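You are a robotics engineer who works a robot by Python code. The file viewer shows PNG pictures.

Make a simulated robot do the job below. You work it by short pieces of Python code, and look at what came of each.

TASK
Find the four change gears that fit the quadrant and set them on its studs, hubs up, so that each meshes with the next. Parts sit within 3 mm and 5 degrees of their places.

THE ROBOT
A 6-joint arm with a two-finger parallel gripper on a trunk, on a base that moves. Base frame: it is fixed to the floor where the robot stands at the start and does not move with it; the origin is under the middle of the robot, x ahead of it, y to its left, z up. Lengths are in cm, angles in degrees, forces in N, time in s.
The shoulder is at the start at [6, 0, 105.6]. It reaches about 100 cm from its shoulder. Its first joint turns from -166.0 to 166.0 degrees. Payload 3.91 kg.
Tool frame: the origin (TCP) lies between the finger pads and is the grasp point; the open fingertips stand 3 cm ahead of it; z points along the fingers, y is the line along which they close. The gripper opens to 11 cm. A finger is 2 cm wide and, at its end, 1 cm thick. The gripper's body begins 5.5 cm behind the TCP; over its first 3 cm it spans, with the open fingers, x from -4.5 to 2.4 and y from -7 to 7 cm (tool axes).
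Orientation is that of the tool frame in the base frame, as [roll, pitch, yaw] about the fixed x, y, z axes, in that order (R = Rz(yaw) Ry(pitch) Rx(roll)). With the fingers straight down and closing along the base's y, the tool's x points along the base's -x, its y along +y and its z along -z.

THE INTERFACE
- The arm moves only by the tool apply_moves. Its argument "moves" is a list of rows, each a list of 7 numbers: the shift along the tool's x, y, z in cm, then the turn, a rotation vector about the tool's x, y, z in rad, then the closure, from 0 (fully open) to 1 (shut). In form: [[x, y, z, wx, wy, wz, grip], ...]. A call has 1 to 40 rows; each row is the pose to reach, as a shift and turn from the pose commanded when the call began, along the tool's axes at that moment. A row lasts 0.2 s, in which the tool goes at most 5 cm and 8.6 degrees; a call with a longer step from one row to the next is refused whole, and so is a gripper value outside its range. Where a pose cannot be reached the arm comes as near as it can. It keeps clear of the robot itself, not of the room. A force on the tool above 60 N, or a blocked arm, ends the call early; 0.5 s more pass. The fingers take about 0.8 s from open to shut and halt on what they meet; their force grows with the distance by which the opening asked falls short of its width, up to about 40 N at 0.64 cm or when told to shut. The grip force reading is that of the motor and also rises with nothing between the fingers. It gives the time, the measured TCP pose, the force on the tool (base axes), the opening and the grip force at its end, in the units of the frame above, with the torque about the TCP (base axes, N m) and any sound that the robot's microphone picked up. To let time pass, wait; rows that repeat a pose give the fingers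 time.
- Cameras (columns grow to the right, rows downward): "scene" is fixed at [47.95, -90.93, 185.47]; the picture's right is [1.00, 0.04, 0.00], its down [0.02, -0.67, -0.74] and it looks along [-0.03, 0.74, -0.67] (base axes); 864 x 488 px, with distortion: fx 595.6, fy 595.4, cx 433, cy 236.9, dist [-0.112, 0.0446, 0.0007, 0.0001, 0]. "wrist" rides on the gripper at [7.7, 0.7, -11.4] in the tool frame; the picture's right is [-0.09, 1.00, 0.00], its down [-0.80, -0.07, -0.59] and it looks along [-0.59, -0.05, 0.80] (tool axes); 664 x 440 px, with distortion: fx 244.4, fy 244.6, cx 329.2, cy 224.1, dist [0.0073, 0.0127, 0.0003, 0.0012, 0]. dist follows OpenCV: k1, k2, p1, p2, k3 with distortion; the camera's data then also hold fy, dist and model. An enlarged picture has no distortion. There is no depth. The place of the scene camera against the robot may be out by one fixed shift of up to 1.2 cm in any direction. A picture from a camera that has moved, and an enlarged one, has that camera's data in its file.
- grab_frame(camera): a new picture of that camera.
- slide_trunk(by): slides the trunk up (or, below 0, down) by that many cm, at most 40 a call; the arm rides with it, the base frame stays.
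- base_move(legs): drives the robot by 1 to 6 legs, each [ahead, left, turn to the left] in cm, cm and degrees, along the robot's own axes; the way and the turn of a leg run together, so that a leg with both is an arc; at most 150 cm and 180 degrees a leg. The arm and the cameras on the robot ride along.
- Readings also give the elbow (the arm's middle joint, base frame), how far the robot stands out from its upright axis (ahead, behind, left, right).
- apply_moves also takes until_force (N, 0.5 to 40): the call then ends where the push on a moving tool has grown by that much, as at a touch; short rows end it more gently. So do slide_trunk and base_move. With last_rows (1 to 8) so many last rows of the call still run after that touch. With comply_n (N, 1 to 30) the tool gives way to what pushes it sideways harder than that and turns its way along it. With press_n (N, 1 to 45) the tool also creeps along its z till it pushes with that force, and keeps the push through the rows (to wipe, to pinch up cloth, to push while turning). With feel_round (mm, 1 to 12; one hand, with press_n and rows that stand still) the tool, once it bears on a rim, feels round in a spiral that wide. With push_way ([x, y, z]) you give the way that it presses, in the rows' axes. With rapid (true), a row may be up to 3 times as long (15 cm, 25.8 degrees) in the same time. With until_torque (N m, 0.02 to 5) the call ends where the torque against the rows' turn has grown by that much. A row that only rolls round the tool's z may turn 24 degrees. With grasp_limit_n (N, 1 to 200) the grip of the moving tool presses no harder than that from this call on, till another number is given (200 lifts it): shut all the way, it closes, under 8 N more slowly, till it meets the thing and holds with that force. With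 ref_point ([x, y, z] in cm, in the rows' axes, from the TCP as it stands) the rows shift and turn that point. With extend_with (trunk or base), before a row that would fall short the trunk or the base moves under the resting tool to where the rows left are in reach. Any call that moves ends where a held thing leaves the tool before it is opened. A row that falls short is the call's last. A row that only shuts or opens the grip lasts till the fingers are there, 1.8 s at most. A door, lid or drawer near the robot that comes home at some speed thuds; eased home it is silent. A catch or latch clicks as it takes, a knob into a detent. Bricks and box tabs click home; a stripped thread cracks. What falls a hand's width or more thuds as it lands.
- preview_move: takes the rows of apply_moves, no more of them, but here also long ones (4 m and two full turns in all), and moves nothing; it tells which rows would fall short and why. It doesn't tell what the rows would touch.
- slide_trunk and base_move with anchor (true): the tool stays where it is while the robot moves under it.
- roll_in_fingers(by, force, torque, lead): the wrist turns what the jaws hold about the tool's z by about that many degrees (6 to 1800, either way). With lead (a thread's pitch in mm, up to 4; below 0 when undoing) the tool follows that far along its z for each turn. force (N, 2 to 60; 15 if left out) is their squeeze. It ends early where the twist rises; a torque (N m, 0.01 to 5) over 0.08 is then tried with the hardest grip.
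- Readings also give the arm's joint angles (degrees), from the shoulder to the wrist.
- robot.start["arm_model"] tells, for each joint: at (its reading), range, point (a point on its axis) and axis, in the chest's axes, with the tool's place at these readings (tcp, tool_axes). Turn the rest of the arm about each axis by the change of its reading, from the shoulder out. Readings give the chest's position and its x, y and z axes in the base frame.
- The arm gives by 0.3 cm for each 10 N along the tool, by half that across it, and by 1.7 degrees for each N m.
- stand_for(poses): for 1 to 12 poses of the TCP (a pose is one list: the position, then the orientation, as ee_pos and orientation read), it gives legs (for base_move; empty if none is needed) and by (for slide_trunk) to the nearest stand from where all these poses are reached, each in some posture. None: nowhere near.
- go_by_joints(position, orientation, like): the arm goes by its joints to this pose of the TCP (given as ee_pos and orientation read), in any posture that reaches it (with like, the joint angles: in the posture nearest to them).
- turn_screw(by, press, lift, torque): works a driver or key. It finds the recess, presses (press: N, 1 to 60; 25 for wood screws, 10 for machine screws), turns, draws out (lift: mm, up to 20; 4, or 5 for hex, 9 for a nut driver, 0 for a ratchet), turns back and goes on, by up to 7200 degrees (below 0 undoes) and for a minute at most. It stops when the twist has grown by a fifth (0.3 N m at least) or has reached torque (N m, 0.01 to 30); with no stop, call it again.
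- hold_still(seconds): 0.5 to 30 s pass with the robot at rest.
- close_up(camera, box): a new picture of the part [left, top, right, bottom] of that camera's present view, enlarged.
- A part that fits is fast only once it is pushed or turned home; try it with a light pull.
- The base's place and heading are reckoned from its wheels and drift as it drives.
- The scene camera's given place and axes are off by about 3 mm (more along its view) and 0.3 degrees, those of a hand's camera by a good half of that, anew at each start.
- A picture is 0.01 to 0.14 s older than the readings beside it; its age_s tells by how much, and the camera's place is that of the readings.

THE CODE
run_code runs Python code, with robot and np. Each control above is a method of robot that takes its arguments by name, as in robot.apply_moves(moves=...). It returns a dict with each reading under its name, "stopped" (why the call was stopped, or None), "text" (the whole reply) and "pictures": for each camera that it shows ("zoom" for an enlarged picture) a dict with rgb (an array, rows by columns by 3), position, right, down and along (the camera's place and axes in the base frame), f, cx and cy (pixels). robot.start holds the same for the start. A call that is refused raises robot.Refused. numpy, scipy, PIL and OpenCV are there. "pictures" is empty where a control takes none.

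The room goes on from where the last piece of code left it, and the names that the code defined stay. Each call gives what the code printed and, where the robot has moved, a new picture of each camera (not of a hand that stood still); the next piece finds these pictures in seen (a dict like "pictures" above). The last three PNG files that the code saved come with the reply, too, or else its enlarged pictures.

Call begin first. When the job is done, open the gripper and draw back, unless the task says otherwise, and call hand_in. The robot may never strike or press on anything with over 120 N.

Request:
begin()

```text
The code runs in /workdir/runs/start0.
clock: 0.0
ee_pos: [7.73, 44.99, 119.98]
orientation: [-179.9, -0.1, -179.9]
ft_force: [-0.4, -0.4, 0.3]
ft_torque: [0.02, -0.04, 0.02]
finger_gap: 10.97
grip_force: 0.0
joint angles: [-96.0, 18.2, 0.0, 75.6, 0.0, 86.1, 96.0]
elbow: [5.23, 8.39, 147.66]
trunk travel left (down, up): [-47.1, 6.9]
robot x, y, heading: [-0.12, 0.15, -0.1]
stands out: [28.0, 28.0, 51.9, 28.0]
chest position: [0.02, 0.09, 105.69]
chest axes: [[1.0, 0.0, 0.0006], [0.0, 1.0, -0.0013], [-0.0006, 0.0013, 1.0]]
at 0 s; pictures: scene, wrist
```

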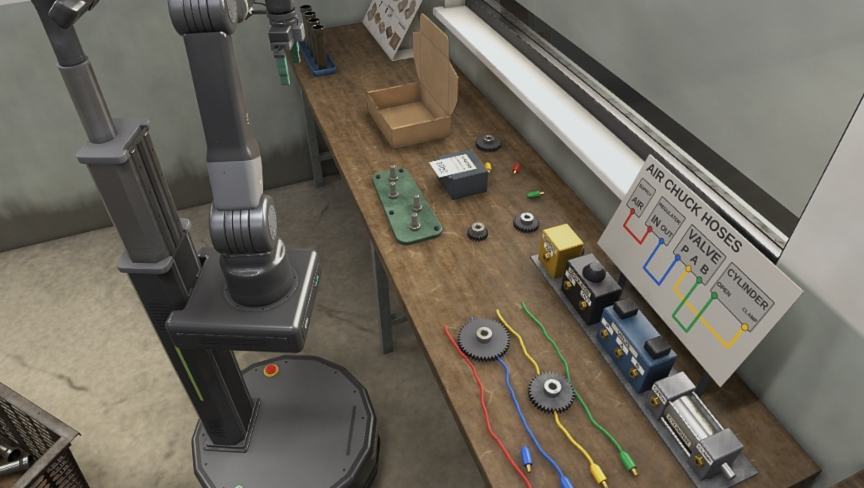

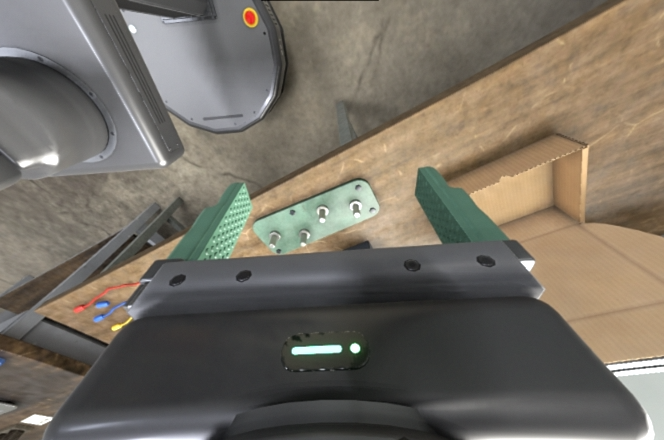

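```python
print(robot.start.keys())
print(robot.start['arm_model'])
for k,v in robot.start['pictures'].items():
    print(k,{a:b for a,b in v.items() if a!='rgb'})
r=robot.close_up(camera='scene',box=[360,120,580,260])
r2=robot.close_up(camera='scene',box=[420,290,640,430])
r3=robot.close_up(camera='scene',box=[420,135,510,205])
print(r['text'])
```

```text
dict_keys(['stopped', 'text', 'clock', 'ee_pos', 'orientation', 'ft_force', 'ft_torque', 'finger_gap', 'grip_force', 'joint angles', 'elbow', 'trunk travel left (down, up)', 'robot x, y, heading', 'stands out', 'chest position', 'chest axes', 'pictures', 'arm_model'])
{'at': [-96.05, 18.21, 0.0, 75.64, -0.01, 86.14, 96.05], 'range': [[-164.0, 164.0], [-84.0, 118.0], [0.0, 0.0], [2.0, 152.0], [-164.0, 164.0], [-115.0, 115.0], [-172.0, 172.0]], 'point': [[6.05, -0.11, -17.99], [6.06, -0.13, 0.01], [5.64, 3.86, 12.27], [5.17, 8.45, 42.43], [3.99, 19.56, 36.68], [7.89, 44.53, 35.07], [7.88, 44.54, 28.07]], 'axis': [[-0.0006, 0.0013, -1.0], [-0.9944, -0.1054, 0.0004], [0.0, 0.0, 0.0], [-0.9944, -0.1054, 0.0004], [-0.1052, 0.9923, -0.0658], [-0.9944, -0.1054, 0.0003], [-0.0005, 0.0016, -1.0]], 'slides': [False, False, False, False, False, False, False], 'tcp': [7.88, 44.57, 14.57], 'tool_axes': [[-1.0, 0.0, 0.0005], [0.0, 1.0, 0.0016], [-0.0005, 0.0016, -1.0]]}
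scene {'position': array([ 47.95, -90.93, 185.47]), 'right': array([0.9994, 0.0351, 0.    ]), 'down': array([ 0.0236, -0.6705, -0.7416]), 'along': array([-0.026 ,  0.7411, -0.6709]), 'f': 595.6, 'cx': 433.0, 'cy': 236.9, 'fy': 595.4, 'dist': array([-1.12e-01,  4.46e-02,  7.00e-04,  1.00e-04,  0.00e+00]), 'model': 'radial', 'age_s': 0.041}
wrist {'position': array([-2.0000e-02,  4.5690e+01,  1.3146e+02]), 'right': array([ 0.0884,  0.9961, -0.0022]), 'down': array([ 0.8006, -0.0698,  0.5952]), 'along': array([ 0.5927, -0.0543, -0.8036]), 'f': 244.4, 'cx': 329.2, 'cy': 224.1, 'fy': 244.6, 'dist': array([0.0073, 0.0127, 0.0003, 0.0012, 0.    ]), 'model': 'radial', 'age_s': 0.02}
3.44 times; it has an f, cx and cy of its own
at 0 s; pictures: 002_zoom.png, 003_zoom.png, 004_zoom.png
```

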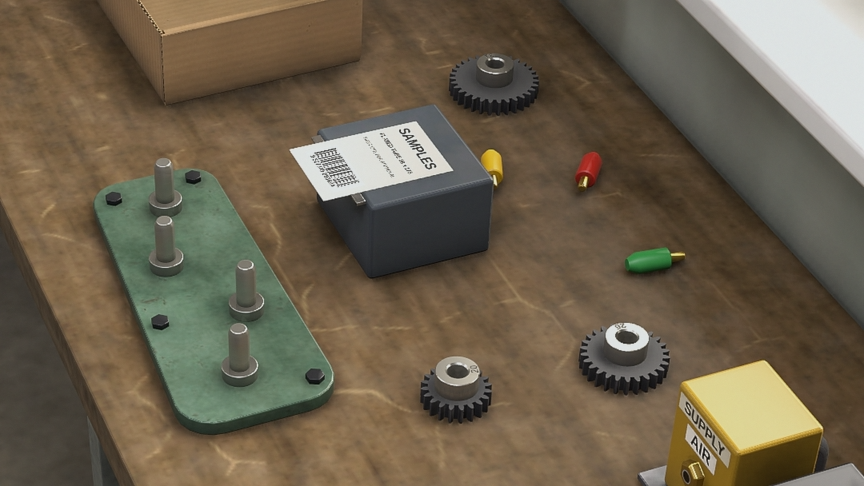

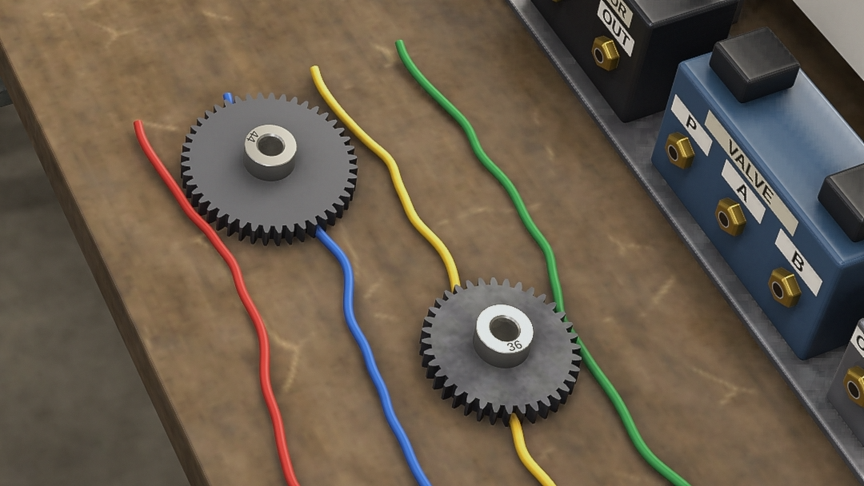

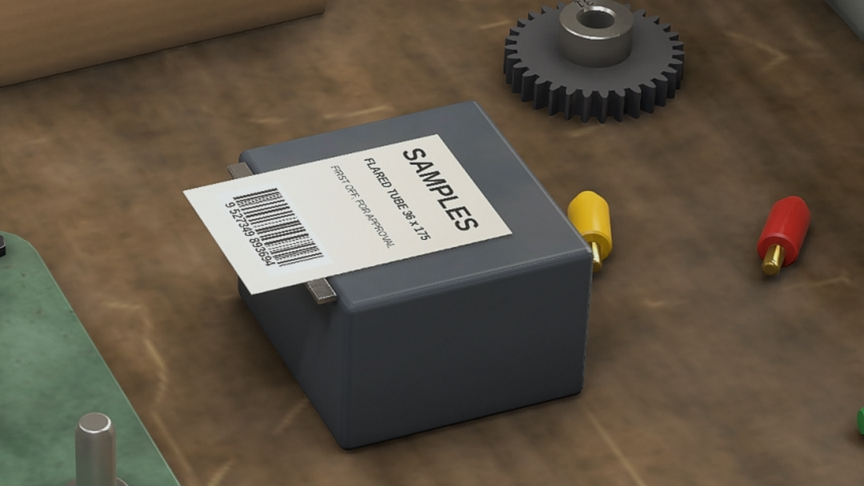

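```python
import cv2, time
from PIL import Image
from scipy.spatial.transform import Rotation as Rot
from scipy.optimize import least_squares
np.set_printoptions(precision=3,suppress=True,linewidth=160)
def Kd(p):
    K=np.array([[p['f'],0,p['cx']],[0,p.get('fy',p['f']),p['cy']],[0,0,1.]])
    d=np.array(p['dist'],float) if p.get('dist') is not None else np.zeros(5)
    return K,d
def Rc(p):
    M=np.array([p['right'],p['down'],p['along']],float).T
    U,_,Vt=np.linalg.svd(M); return U@Vt
def ray(p,uv):
    K,d=Kd(p)
    x=cv2.undistortPointsIter(np.array(uv,float).reshape(-1,1,2),K,d,None,None,(3,50,1e-9)).reshape(-1,2)
    v=np.c_[x,np.ones(len(x))]@Rc(p).T
    v/=np.linalg.norm(v,axis=1)[:,None]
    return v[0] if np.ndim(uv)==1 else v
def onz(p,uv,z):
    v=ray(p,uv); o=np.array(p['position'])
    t=(z-o[2])/v[...,2]
    return o+v*(t[...,None] if np.ndim(t) else t)
def proj(p,X):
    K,d=Kd(p); X=np.array(X,float)
    Y=(X.reshape(-1,3)-p['position'])@Rc(p)
    u=cv2.projectPoints(Y,np.zeros(3),np.zeros(3),K,d)[0].reshape(-1,2)
    return u[0] if X.ndim==1 else u
def tri(obs):
    A=np.zeros((3,3));b=np.zeros(3)
    for p,uv in obs:
        v=ray(p,uv);M=np.eye(3)-np.outer(v,v);A+=M;b+=M@np.array(p['position'])
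    X=np.linalg.solve(A,b)
    return X,[np.linalg.norm(np.cross(X-p['position'],ray(p,uv))) for p,uv in obs]
S0=robot.start['pictures']['scene'];W0=robot.start['pictures']['wrist']
Z1=r['pictures']['zoom'];Z2=r2['pictures']['zoom']
print({a:b for a,b in Z1.items() if a!='rgb'})
rw=robot.close_up(camera='wrist',box=[240,160,400,266])
WZ=rw['pictures']['zoom']
rs=robot.close_up(camera='scene',box=[280,0,500,160])
```

```text
{'position': array([ 47.95, -90.93, 185.47]), 'right': array([0.999, 0.035, 0.   ]), 'down': array([ 0.024, -0.67 , -0.742]), 'along': array([-0.026,  0.741, -0.671]), 'f': 2046.0, 'cx': 302.7, 'cy': 406.4, 'age_s': 0.041}
at 0 s; pictures: 005_zoom.png, 006_zoom.png
```

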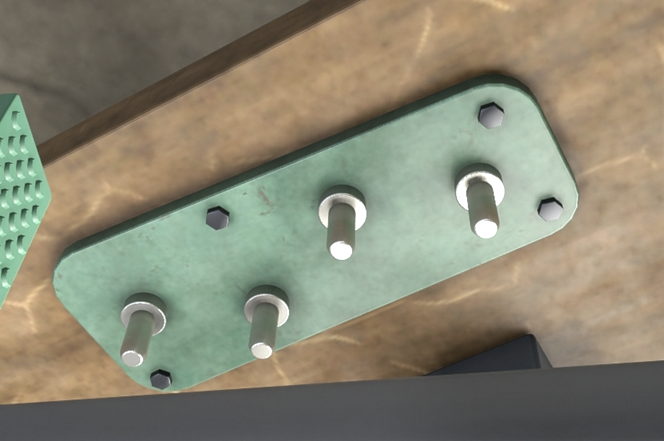

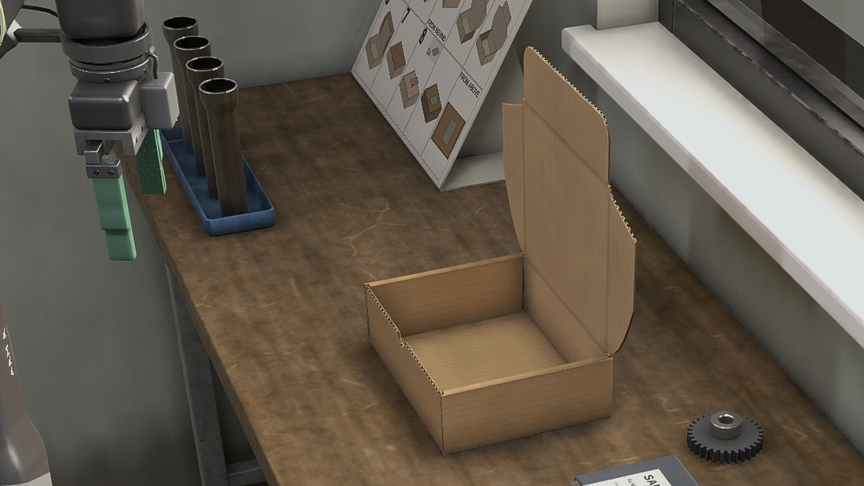

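```python
sz=[(163,162),(164,220),(245,264),(238,328)]
wz=[(486,228),(341,250),(262,350),(132,358)]
for a,b in zip(sz,wz):
    print(tri([(Z1,a),(WZ,b)]))
for a,b in zip([(113,197),(193,175),(160,320),(315,375)],[(491,116),(551,210),(217,218),(161,380)]):
    print('bolt',tri([(Z1,a),(WZ,b)]))
```

```text
(array([31.416, 49.047, 85.989]), [np.float64(0.07866745771147636), np.float64(0.07866745771149405)])
(array([32.192, 41.062, 85.974]), [np.float64(0.08754428989459778), np.float64(0.08754428989459655)])
(array([39.045, 35.612, 85.957]), [np.float64(0.10068571040659226), np.float64(0.10068571040659569)])
(array([38.971, 27.773, 85.968]), [np.float64(0.11777854839442778), np.float64(0.11777854839443228)])
bolt (array([26.908, 49.783, 81.735]), [np.float64(0.10212107565176393), np.float64(0.10212107565175092)])
bolt (array([33.448, 53.189, 81.723]), [np.float64(0.058827856110180675), np.float64(0.058827856110184346)])
bolt (array([32.311, 33.599, 81.684]), [np.float64(0.07518691876016212), np.float64(0.07518691876016431)])
bolt (array([44.82 , 27.543, 81.61 ]), [np.float64(0.10812454086146137), np.float64(0.10812454086145722)])
at 0 s; pictures: none, as the robot has not moved
```

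```python
for n,p,uv in [('a',Z1,(457,371)),('b',Z1,(627,337)),('c',Z1,(495,63)),('44',Z2,(271,145)),('36',Z2,(504,328))]:
    print(n,onz(p,uv,83.0))
for uv in [(0,206),(135,486)]: print('edge',onz(Z1,uv,80))
for uv in [(0,65),(200,486)]: print('edge',onz(Z2,uv,80))
ims=[]
for b in [[458,215,498,245],[506,205,546,235],[468,127,508,157]]:
    q=robot.close_up(camera='scene',box=b)
```

```text
a [55.572 26.69  83.   ]
b [68.832 31.166 83.   ]
c [59.944 69.769 83.   ]
44 [56.288 -8.55  83.   ]
36 [ 69.753 -21.865  83.   ]
edge [16.891 50.384 80.   ]
edge [31.821 16.409 80.   ]
edge [38.015  0.208 80.   ]
edge [ 51.741 -31.066  80.   ]
at 0 s; pictures: 007_zoom.png, 008_zoom.png, 009_zoom.png
```

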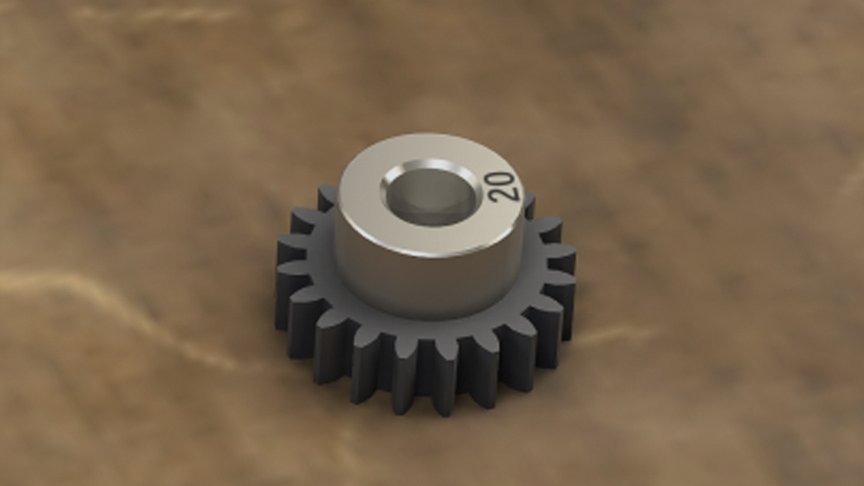

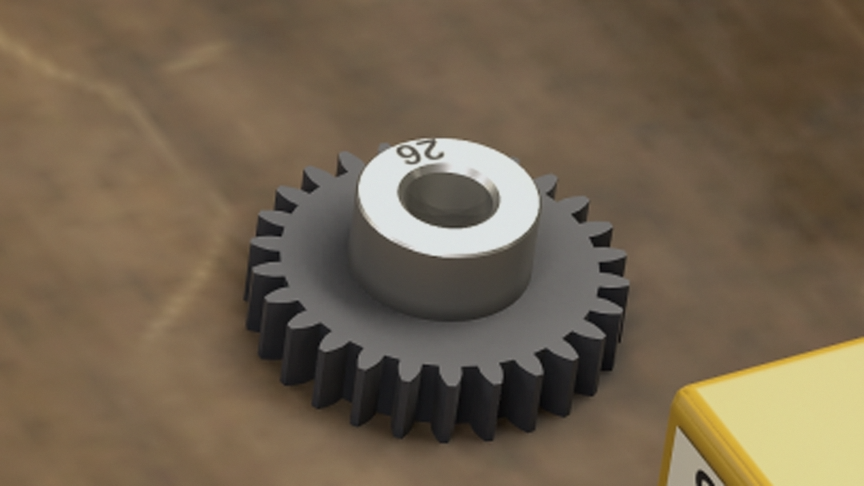

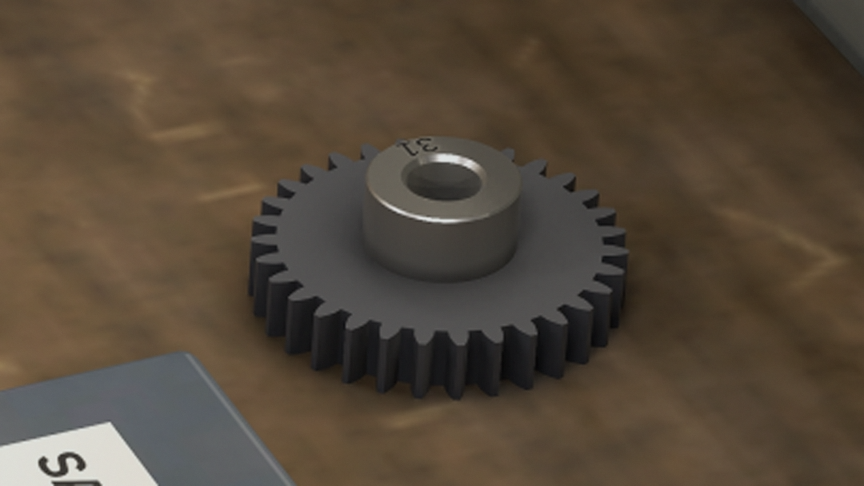

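```python
ST={'r':robot.start,'grip':0.0}
def RofE(e): return Rot.from_euler('xyz',e,degrees=True).as_matrix()
def Rz(a): return Rot.from_euler('z',a,degrees=True).as_matrix()
RD=np.diag([-1.,1,-1])
def Rdown(yaw=0,tilt=0): return Rz(yaw)@RD@Rot.from_euler('y',tilt,degrees=True).as_matrix()
def pose(r=None):
    r=r or ST['r']; return np.array(r['ee_pos'],float),RofE(r['orientation'])
def yawof(R):
    M=R@RD.T; return np.degrees(np.arctan2(M[1,0],M[0,0]))
def show(r=None):
    r=r or ST['r']
    print('t',r['clock'],'pos',r['ee_pos'],'ori',r['orientation'],'F',r['ft_force'],'T',r['ft_torque'],'gap',r['finger_gap'],'gf',r['grip_force'],'stop',r['stopped'])
def rows_to(P,R=None,grip=None,step=3.0,astep=6.0,hold=1):
    p0,R0=pose()
    if R is None: R=R0
    if grip is None: grip=ST['grip']
    d=R0.T@(np.array(P,float)-p0); w=Rot.from_matrix(R0.T@R).as_rotvec()
    n=max(1,int(np.ceil(max(np.linalg.norm(d)/step,np.degrees(np.linalg.norm(w))/astep))))
    rows=[list(d*(i/n))+list(w*(i/n))+[grip] for i in range(1,n+1)]
    rows+= [rows[-1]]*hold
    return [[float(x) for x in q] for q in rows]
def do(rows,**kw):
    r=robot.apply_moves(moves=rows,**kw); ST['r']=r; ST['grip']=rows[-1][6]; return r
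def go(P,R=None,grip=None,step=3.0,astep=6.0,hold=1,quiet=False,**kw):
    rows=rows_to(P,R,grip,step,astep,hold)
    assert len(rows)<=40,len(rows)
    r=do(rows,**kw)
    if not quiet or r['stopped']: show(r)
    return r
def zoom(cam,X,half,pic=None):
    p=pic or robot.grab_frame(camera=cam)['pictures'][cam]
    u=proj(p,X); dist=(np.array(X)-p['position'])@p['along']
    h=half*p['f']/dist; H,W=p['rgb'].shape[:2]
    w=h*W/H
    box=[u[0]-w,u[1]-h,u[0]+w,u[1]+h]
    box=[int(round(max(0,box[0]))),int(round(max(0,box[1]))),int(round(min(W,box[2]))),int(round(min(H,box[3])))]
    q=robot.close_up(camera=cam,box=box); z=q['pictures']['zoom']; z['tcp']=pose(); return z
def save(name,img):
    Image.fromarray(np.ascontiguousarray(img).astype(np.uint8)).save(name)
r=go([30,38,112],Rdown(0))
r=go([36,38,98],Rdown(0))
print(r['text'])
```

```text
t 2.8 pos [29.98, 37.99, 112.27] ori [-179.9, -0.1, -179.9] F [0.2, 0.3, 0.0] T [-0.03, -0.02, 0.0] gap 10.97 gf 0.2 stop None
t 4.9 pos [36.17, 37.59, 98.04] ori [-179.9, -0.1, -179.9] F [0.0, -0.6, -0.2] T [-0.03, -0.01, 0.0] gap 10.97 gf 0.1 stop None
clock: 4.9
ee_pos: [36.17, 37.59, 98.04]
orientation: [-179.9, -0.1, -179.9]
ft_force: [0.0, -0.6, -0.2]
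ft_torque: [-0.03, -0.01, 0.0]
finger_gap: 10.97
grip_force: 0.1
joint angles: [-59.1, 35.8, 0.0, 89.3, -0.1, 54.9, 59.1]
elbow: [16.91, 17.99, 143.37]
joints allow a turn about the tool's z of: [110.0, -230.0]
trunk travel left (down, up): [-47.1, 6.9]
robot x, y, heading: [-0.12, 0.15, -0.1]
stands out: [41.1, 28.0, 46.8, 28.0]
chest position: [-0.0, 0.24, 105.55]
chest axes: [[1.0, 0.0, -0.0004], [0.0, 1.0, -0.0014], [0.0004, 0.0014, 1.0]]
at 5 s; pictures: scene, wrist
```

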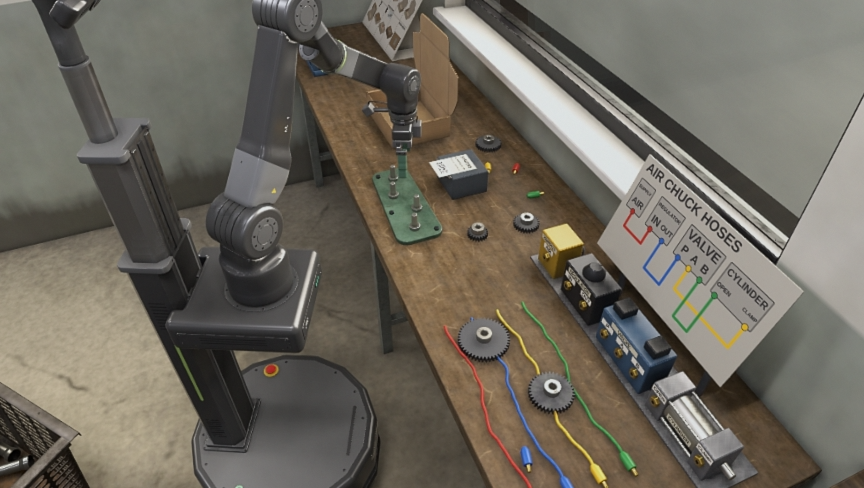

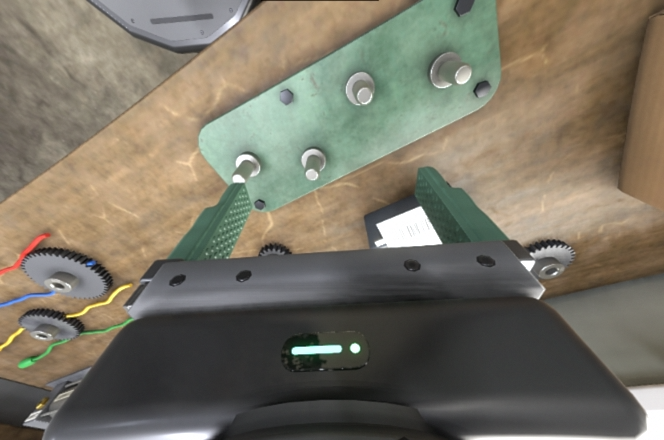

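```python
studs=np.array([[31.416,49.047,85.98],[32.192,41.062,85.98],[39.045,35.612,85.98],[38.971,27.773,85.98]])
VIEWS=[]
def stud_views(half=2.6,idx=range(4)):
    p=robot.grab_frame(camera='wrist')['pictures']['wrist']
    out={}
    for i in idx:
        u=proj(p,studs[i])
        if not(25<u[0]<640 and 20<u[1]<245): continue
        out[i]=zoom('wrist',studs[i]-[0,0,1],half,p)
    VIEWS.append({'full':p,'z':out,'tcp':pose(),'r':ST['r']})
    return out
def sheet(zs,name,marks=None,cols=2):
    ims=[]
    for k,z in enumerate(zs):
        im=z['rgb'].copy()
        if marks is not None:
            for X in np.atleast_2d(marks[k]):
                u=proj(z,X); cv2.drawMarker(im,(int(round(u[0])),int(round(u[1]))),(255,0,0),cv2.MARKER_CROSS,10,1)
        c=np.zeros((440,664,3),np.uint8); c[:min(440,im.shape[0]),:min(664,im.shape[1])]=im[:440,:664]; ims.append(c)
    while len(ims)%cols: ims.append(np.zeros_like(ims[0]))
    save(name,np.vstack([np.hstack(ims[i:i+cols]) for i in range(0,len(ims),cols)]))
o=stud_views()
sheet(list(o.values()),'s1.png',[studs[i] for i in o])
for z in o.values(): print(z['rgb'].shape,z['f'],z['cx'],z['cy'],z['position'],z['along'])
print(VIEWS[-1]['full']['position'], pose()[0]+pose()[1]@np.array([7.7,.7,-11.4]))
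```

```text
(441, 664, 3) 1793.8 -600.2 1315.6 [ 28.33  38.43 109.44] [ 0.591 -0.054 -0.805]
(441, 664, 3) 1840.4 79.1 1198.8 [ 28.33  38.43 109.44] [ 0.591 -0.054 -0.805]
(441, 664, 3) 2201.3 482.3 702.4 [ 28.33  38.43 109.44] [ 0.591 -0.054 -0.805]
(441, 664, 3) 2226.4 1139.3 657.8 [ 28.33  38.43 109.44] [ 0.591 -0.054 -0.805]
[ 28.33  38.43 109.44] [ 28.489  38.296 109.452]
at 5 s; pictures: s1.png
```

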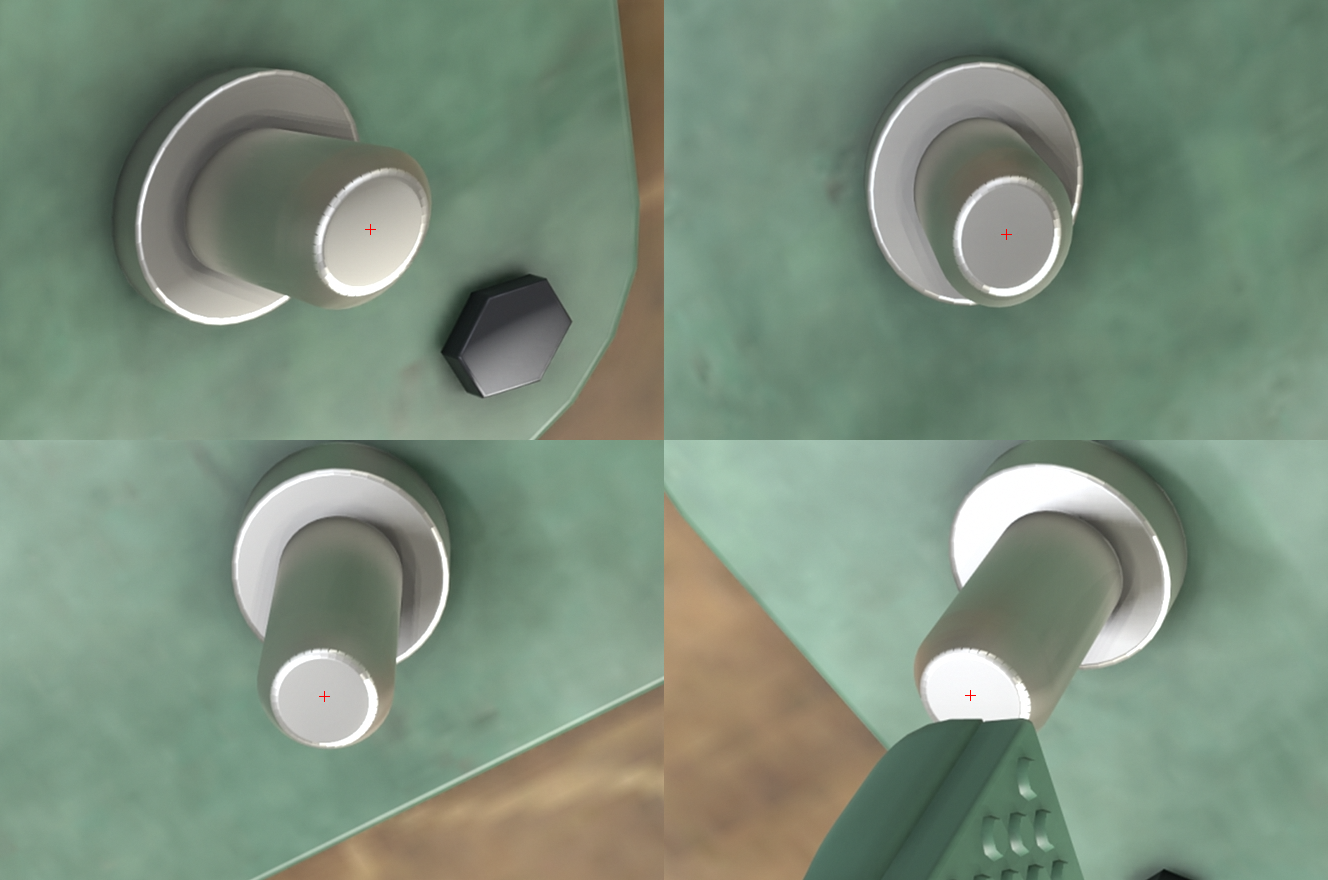

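```python
def rel(d,w=(0,0,0),grip=None,step=3.0,astep=6.0,hold=1,**kw):
    # d in tool axes
    d=np.array(d,float);w=np.radians(np.array(w,float))
    if grip is None: grip=ST['grip']
    n=max(1,int(np.ceil(max(np.linalg.norm(d)/step,np.degrees(np.linalg.norm(w))/astep))))
    rows=[[float(x) for x in list(d*i/n)+list(w*i/n)+[grip]] for i in range(1,n+1)]
    rows+=[rows[-1]]*hold
    return do(rows,**kw)
def camtcp():
    p=robot.grab_frame(camera='wrist')['pictures']['wrist']
    return p
for d in [(-6,0,0),(0,6,0),(0,-12,0),(0,6,4),(6,0,0)]:
    r=rel(d); o=stud_views(); p=VIEWS[-1]['full']
    P,R=pose()
    print(d,r['ee_pos'],r['orientation'],'cam',p['position'],R.T@(p['position']-P),R.T@p['along'],R.T@p['right'],list(o), r['chest position'],r['trunk travel left (down, up)'])
```

```text
(-6, 0, 0) [42.18, 37.59, 97.9] [-179.9, -0.2, -179.9] cam [ 34.63  38.46 109.29] [  7.588   0.863 -11.365] [-0.593 -0.052  0.803] [-0.088  0.996  0.   ] [2, 3] [0.13, 0.22, 105.5] [-47.1, 6.9]
(0, 6, 0) [42.21, 43.59, 97.76] [-179.8, -0.1, -179.9] cam [ 34.51  44.41 109.12] [  7.718   0.794 -11.349] [-0.593 -0.054  0.803] [-0.09   0.996  0.   ] [2, 3] [0.13, 0.23, 105.51] [-47.1, 6.9]
(0, -12, 0) [42.0, 32.0, 97.69] [-179.9, -0.1, -179.9] cam [ 34.29  32.9  109.12] [  7.728   0.894 -11.418] [-0.593 -0.053  0.803] [-0.089  0.996 -0.001] [2, 3] [0.13, 0.21, 105.5] [-47.1, 6.9]
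(0, 6, 4) [42.36, 38.01, 94.08] [-179.8, -0.1, -179.9] cam [ 34.71  38.85 105.33] [  7.668   0.814 -11.24 ] [-0.594 -0.052  0.803] [-0.09   0.996 -0.003] [2, 3] [0.13, 0.22, 105.51] [-47.1, 6.9]
(6, 0, 0) [36.36, 37.82, 93.93] [179.7, 0.4, 179.9] cam [ 28.46  38.72 105.24] [  7.822   0.946 -11.36 ] [-0.593 -0.052  0.804] [-0.086  0.996  0.001] [0, 1, 2, 3] [0.12, 0.22, 105.5] [-47.1, 6.9]
at 10 s; pictures: scene, wrist, 037_zoom.png, 038_zoom.png, 039_zoom.png
```

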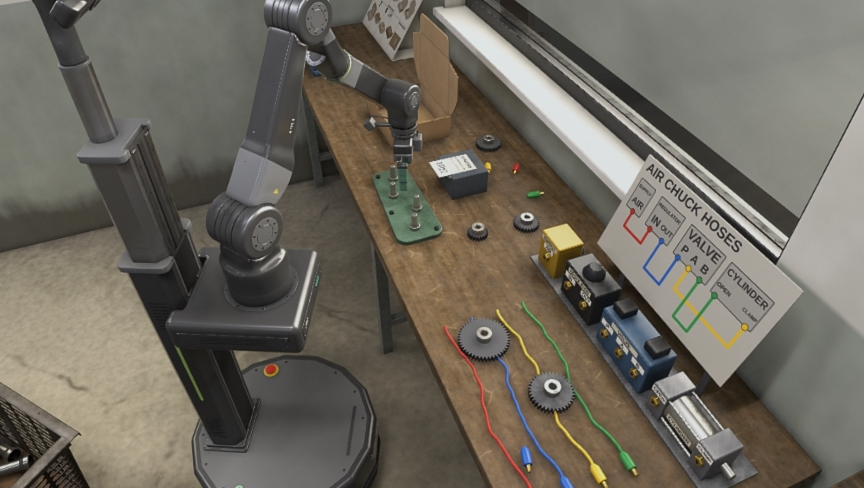

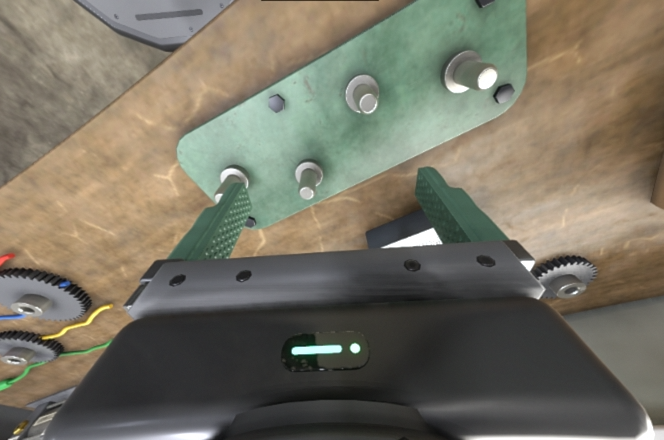

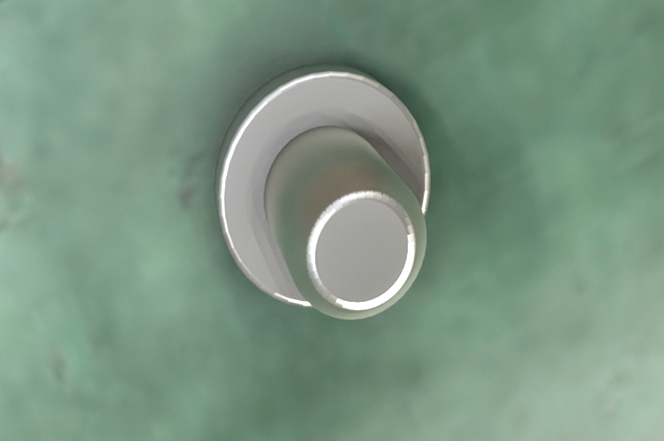

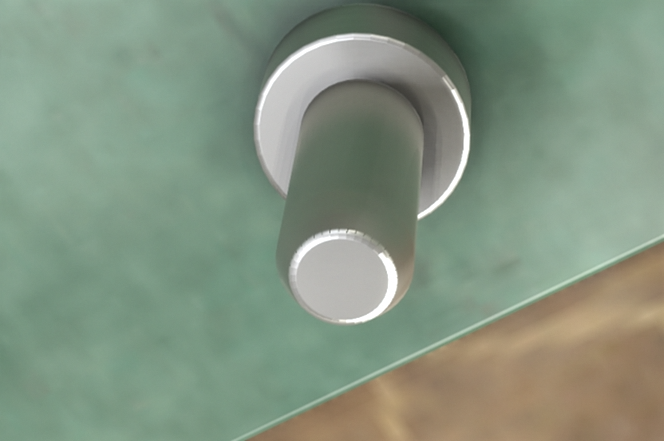

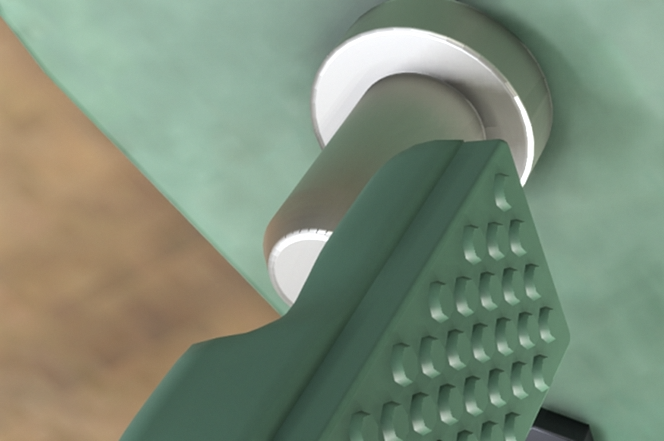

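```python
def rect(p,c,z,half,n=400):
    # top view: picture right = +y?? use right=+x, up=+y
    s=np.linspace(-half,half,n)
    X,Y=np.meshgrid(c[0]+s,c[1]-s)
    u=proj(p,np.c_[X.ravel(),Y.ravel(),np.full(X.size,z)]).astype(np.float32)
    return cv2.remap(p['rgb'],u[:,0].reshape(n,n),u[:,1].reshape(n,n),cv2.INTER_CUBIC)
def samp(p,X,g=None):
    u=proj(p,X.reshape(-1,3))
    if g is None: g=cv2.GaussianBlur(p['rgb'].astype(np.float32).mean(2),(0,0),0.8)
    from scipy.ndimage import map_coordinates
    return map_coordinates(g,[u[:,1],u[:,0]],order=1,mode='nearest').reshape(X.shape[:-1])
ims=[]
for V in VIEWS:
    row=[]
    for i in range(4):
        if i in V['z']:
            im=rect(V['z'][i],studs[i],85.98,1.0,220)
            cv2.circle(im,(110,110),55,(255,0,0),1); cv2.drawMarker(im,(110,110),(255,0,0),cv2.MARKER_CROSS,10,1)
        else: im=np.zeros((220,220,3),np.uint8)
        row.append(im)
    ims.append(np.vstack(row))
save('s2.png',np.hstack(ims))
```

```text
at 10 s; pictures: s2.png
```

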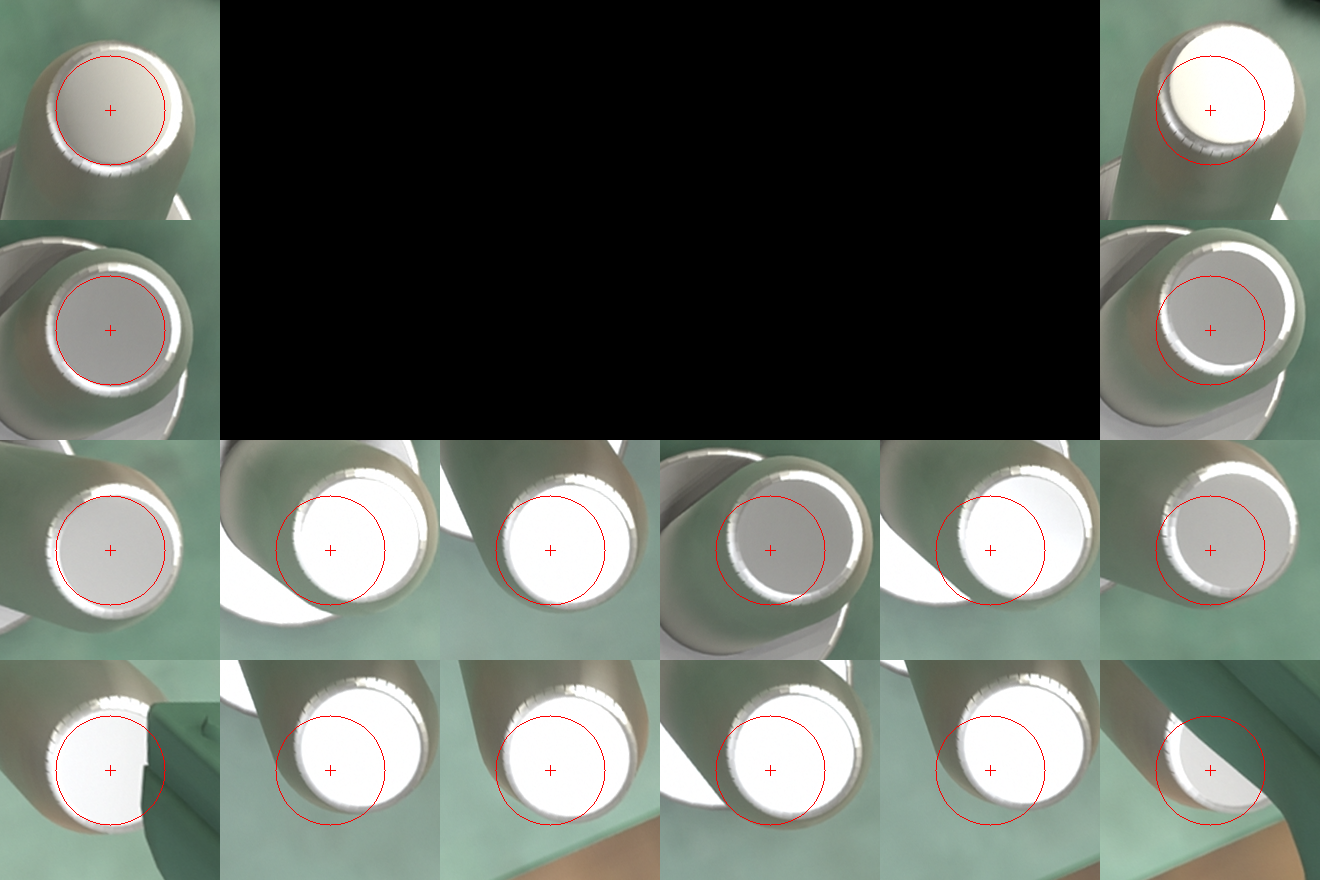

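```python
G={20:np.array([55.6,26.7,83.1]),26:np.array([68.8,31.2,83.1]),44:np.array([56.3,-8.55,83.1]),36:np.array([69.75,-21.9,83.1])}
GV={k:[] for k in G}
go([38,36,101],Rdown(0),quiet=True)
go([60,27,100],Rdown(0))
p=camtcp()
z1=zoom('wrist',G[20]-[0,0,1],4.2,p); z2=zoom('wrist',G[26]-[0,0,1],4.5,p)
GV[20].append(z1);GV[26].append(z2)
go([58,-8.5,100],Rdown(0))
p=camtcp()
z3=zoom('wrist',G[44]-[0,0,1],7,p); z4=zoom('wrist',G[36]-[0,0,1],6,p)
GV[44].append(z3);GV[36].append(z4)
sheet([z1,z2,z3,z4],'s3.png',[G[20],G[26],G[44],G[36]])
```

```text
t 13.6 pos [59.77, 26.65, 100.25] ori [-179.7, -0.1, 179.9] F [-0.4, 0.8, -0.4] T [-0.02, 0.0, -0.01] gap 10.97 gf 0.0 stop None
t 17.2 pos [58.15, -8.33, 99.85] ori [180.0, 0.0, -179.9] F [0.3, -0.3, 0.0] T [-0.01, -0.02, 0.0] gap 10.97 gf 0.1 stop None
at 17 s; pictures: scene, wrist, s3.png
```

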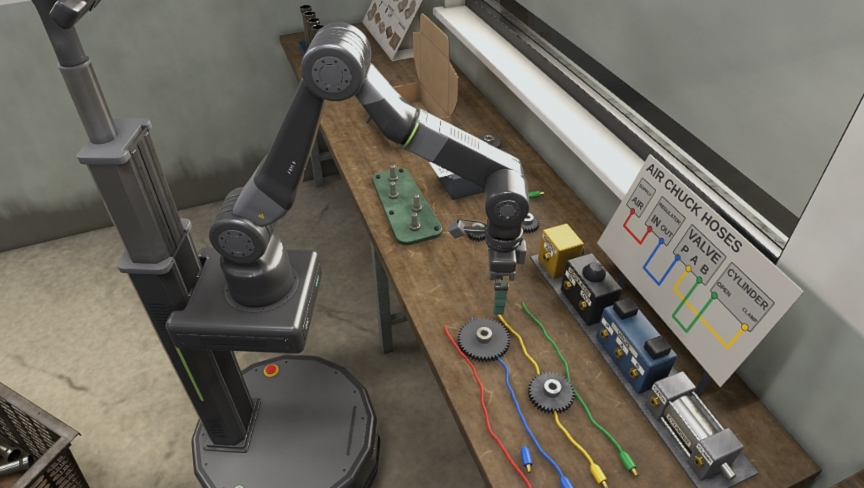

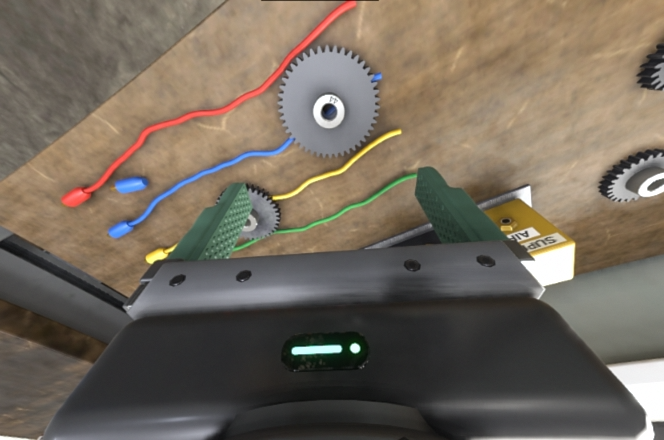

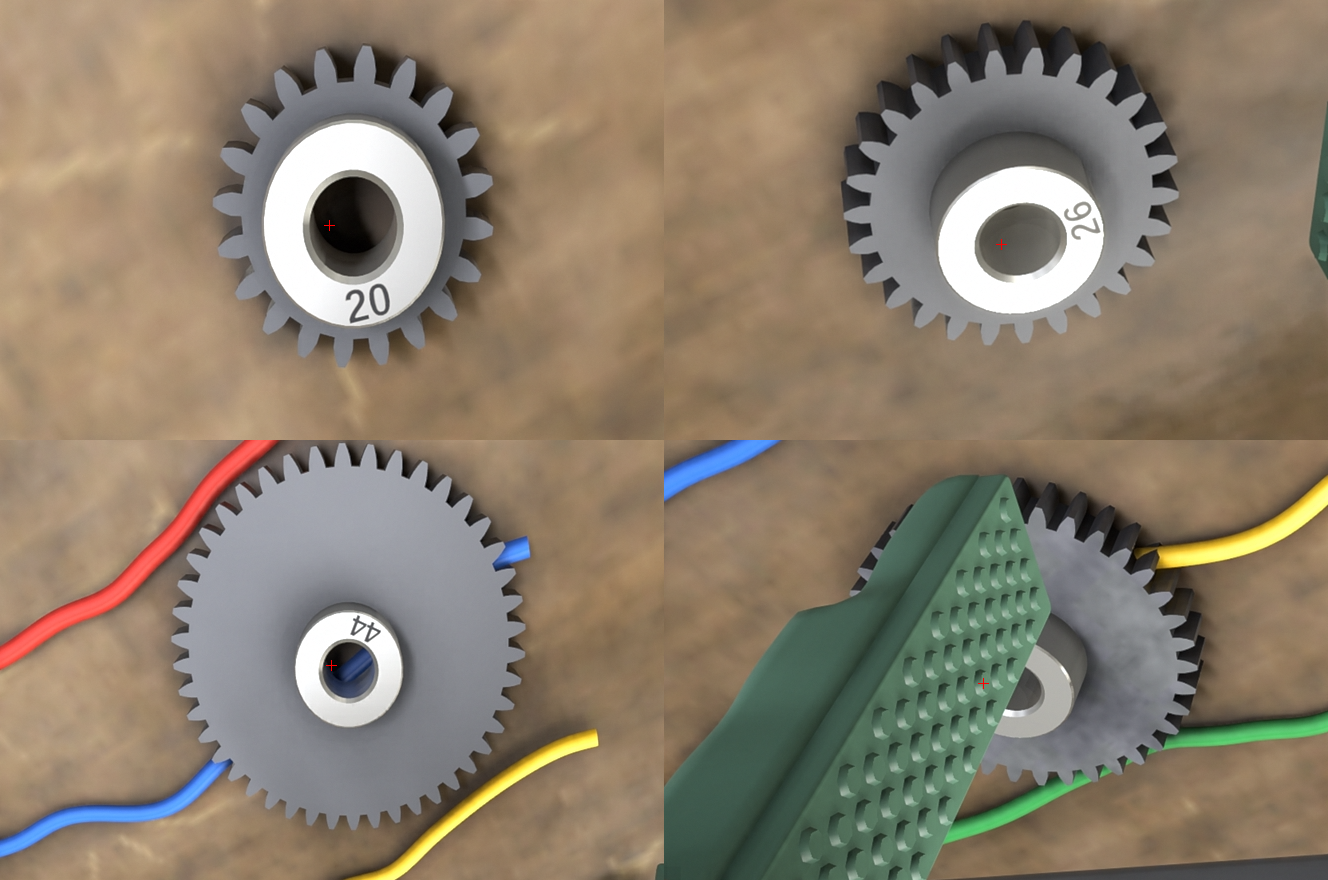

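```python
go([68,-21.5,99],Rdown(0))
p=camtcp()
z4=zoom('wrist',G[36]+[0,.5,-1],6.5,p); GV[36].append(z4)
go([51,-8.0,96],Rdown(0))
p=camtcp()
z5=zoom('wrist',G[44]+[0,.5,-1],7,p); GV[44].append(z5)
zs=robot.close_up(camera='scene',box=[450,308,520,368])['pictures']['zoom']
sheet([z4,z5],'s4.png')
save('s5.png',zs['rgb'])
```

```text
t 19.0 pos [68.31, -21.83, 99.15] ori [179.9, 0.0, -179.9] F [0.2, 0.3, -0.9] T [0.02, -0.03, 0.02] gap 10.97 gf 0.0 stop None
t 21.1 pos [50.85, -7.81, 95.48] ori [180.0, 0.0, -179.9] F [0.1, -0.2, -0.9] T [0.0, -0.01, 0.01] gap 10.97 gf 0.1 stop None
at 21 s; pictures: scene, wrist, s4.png, s5.png
```

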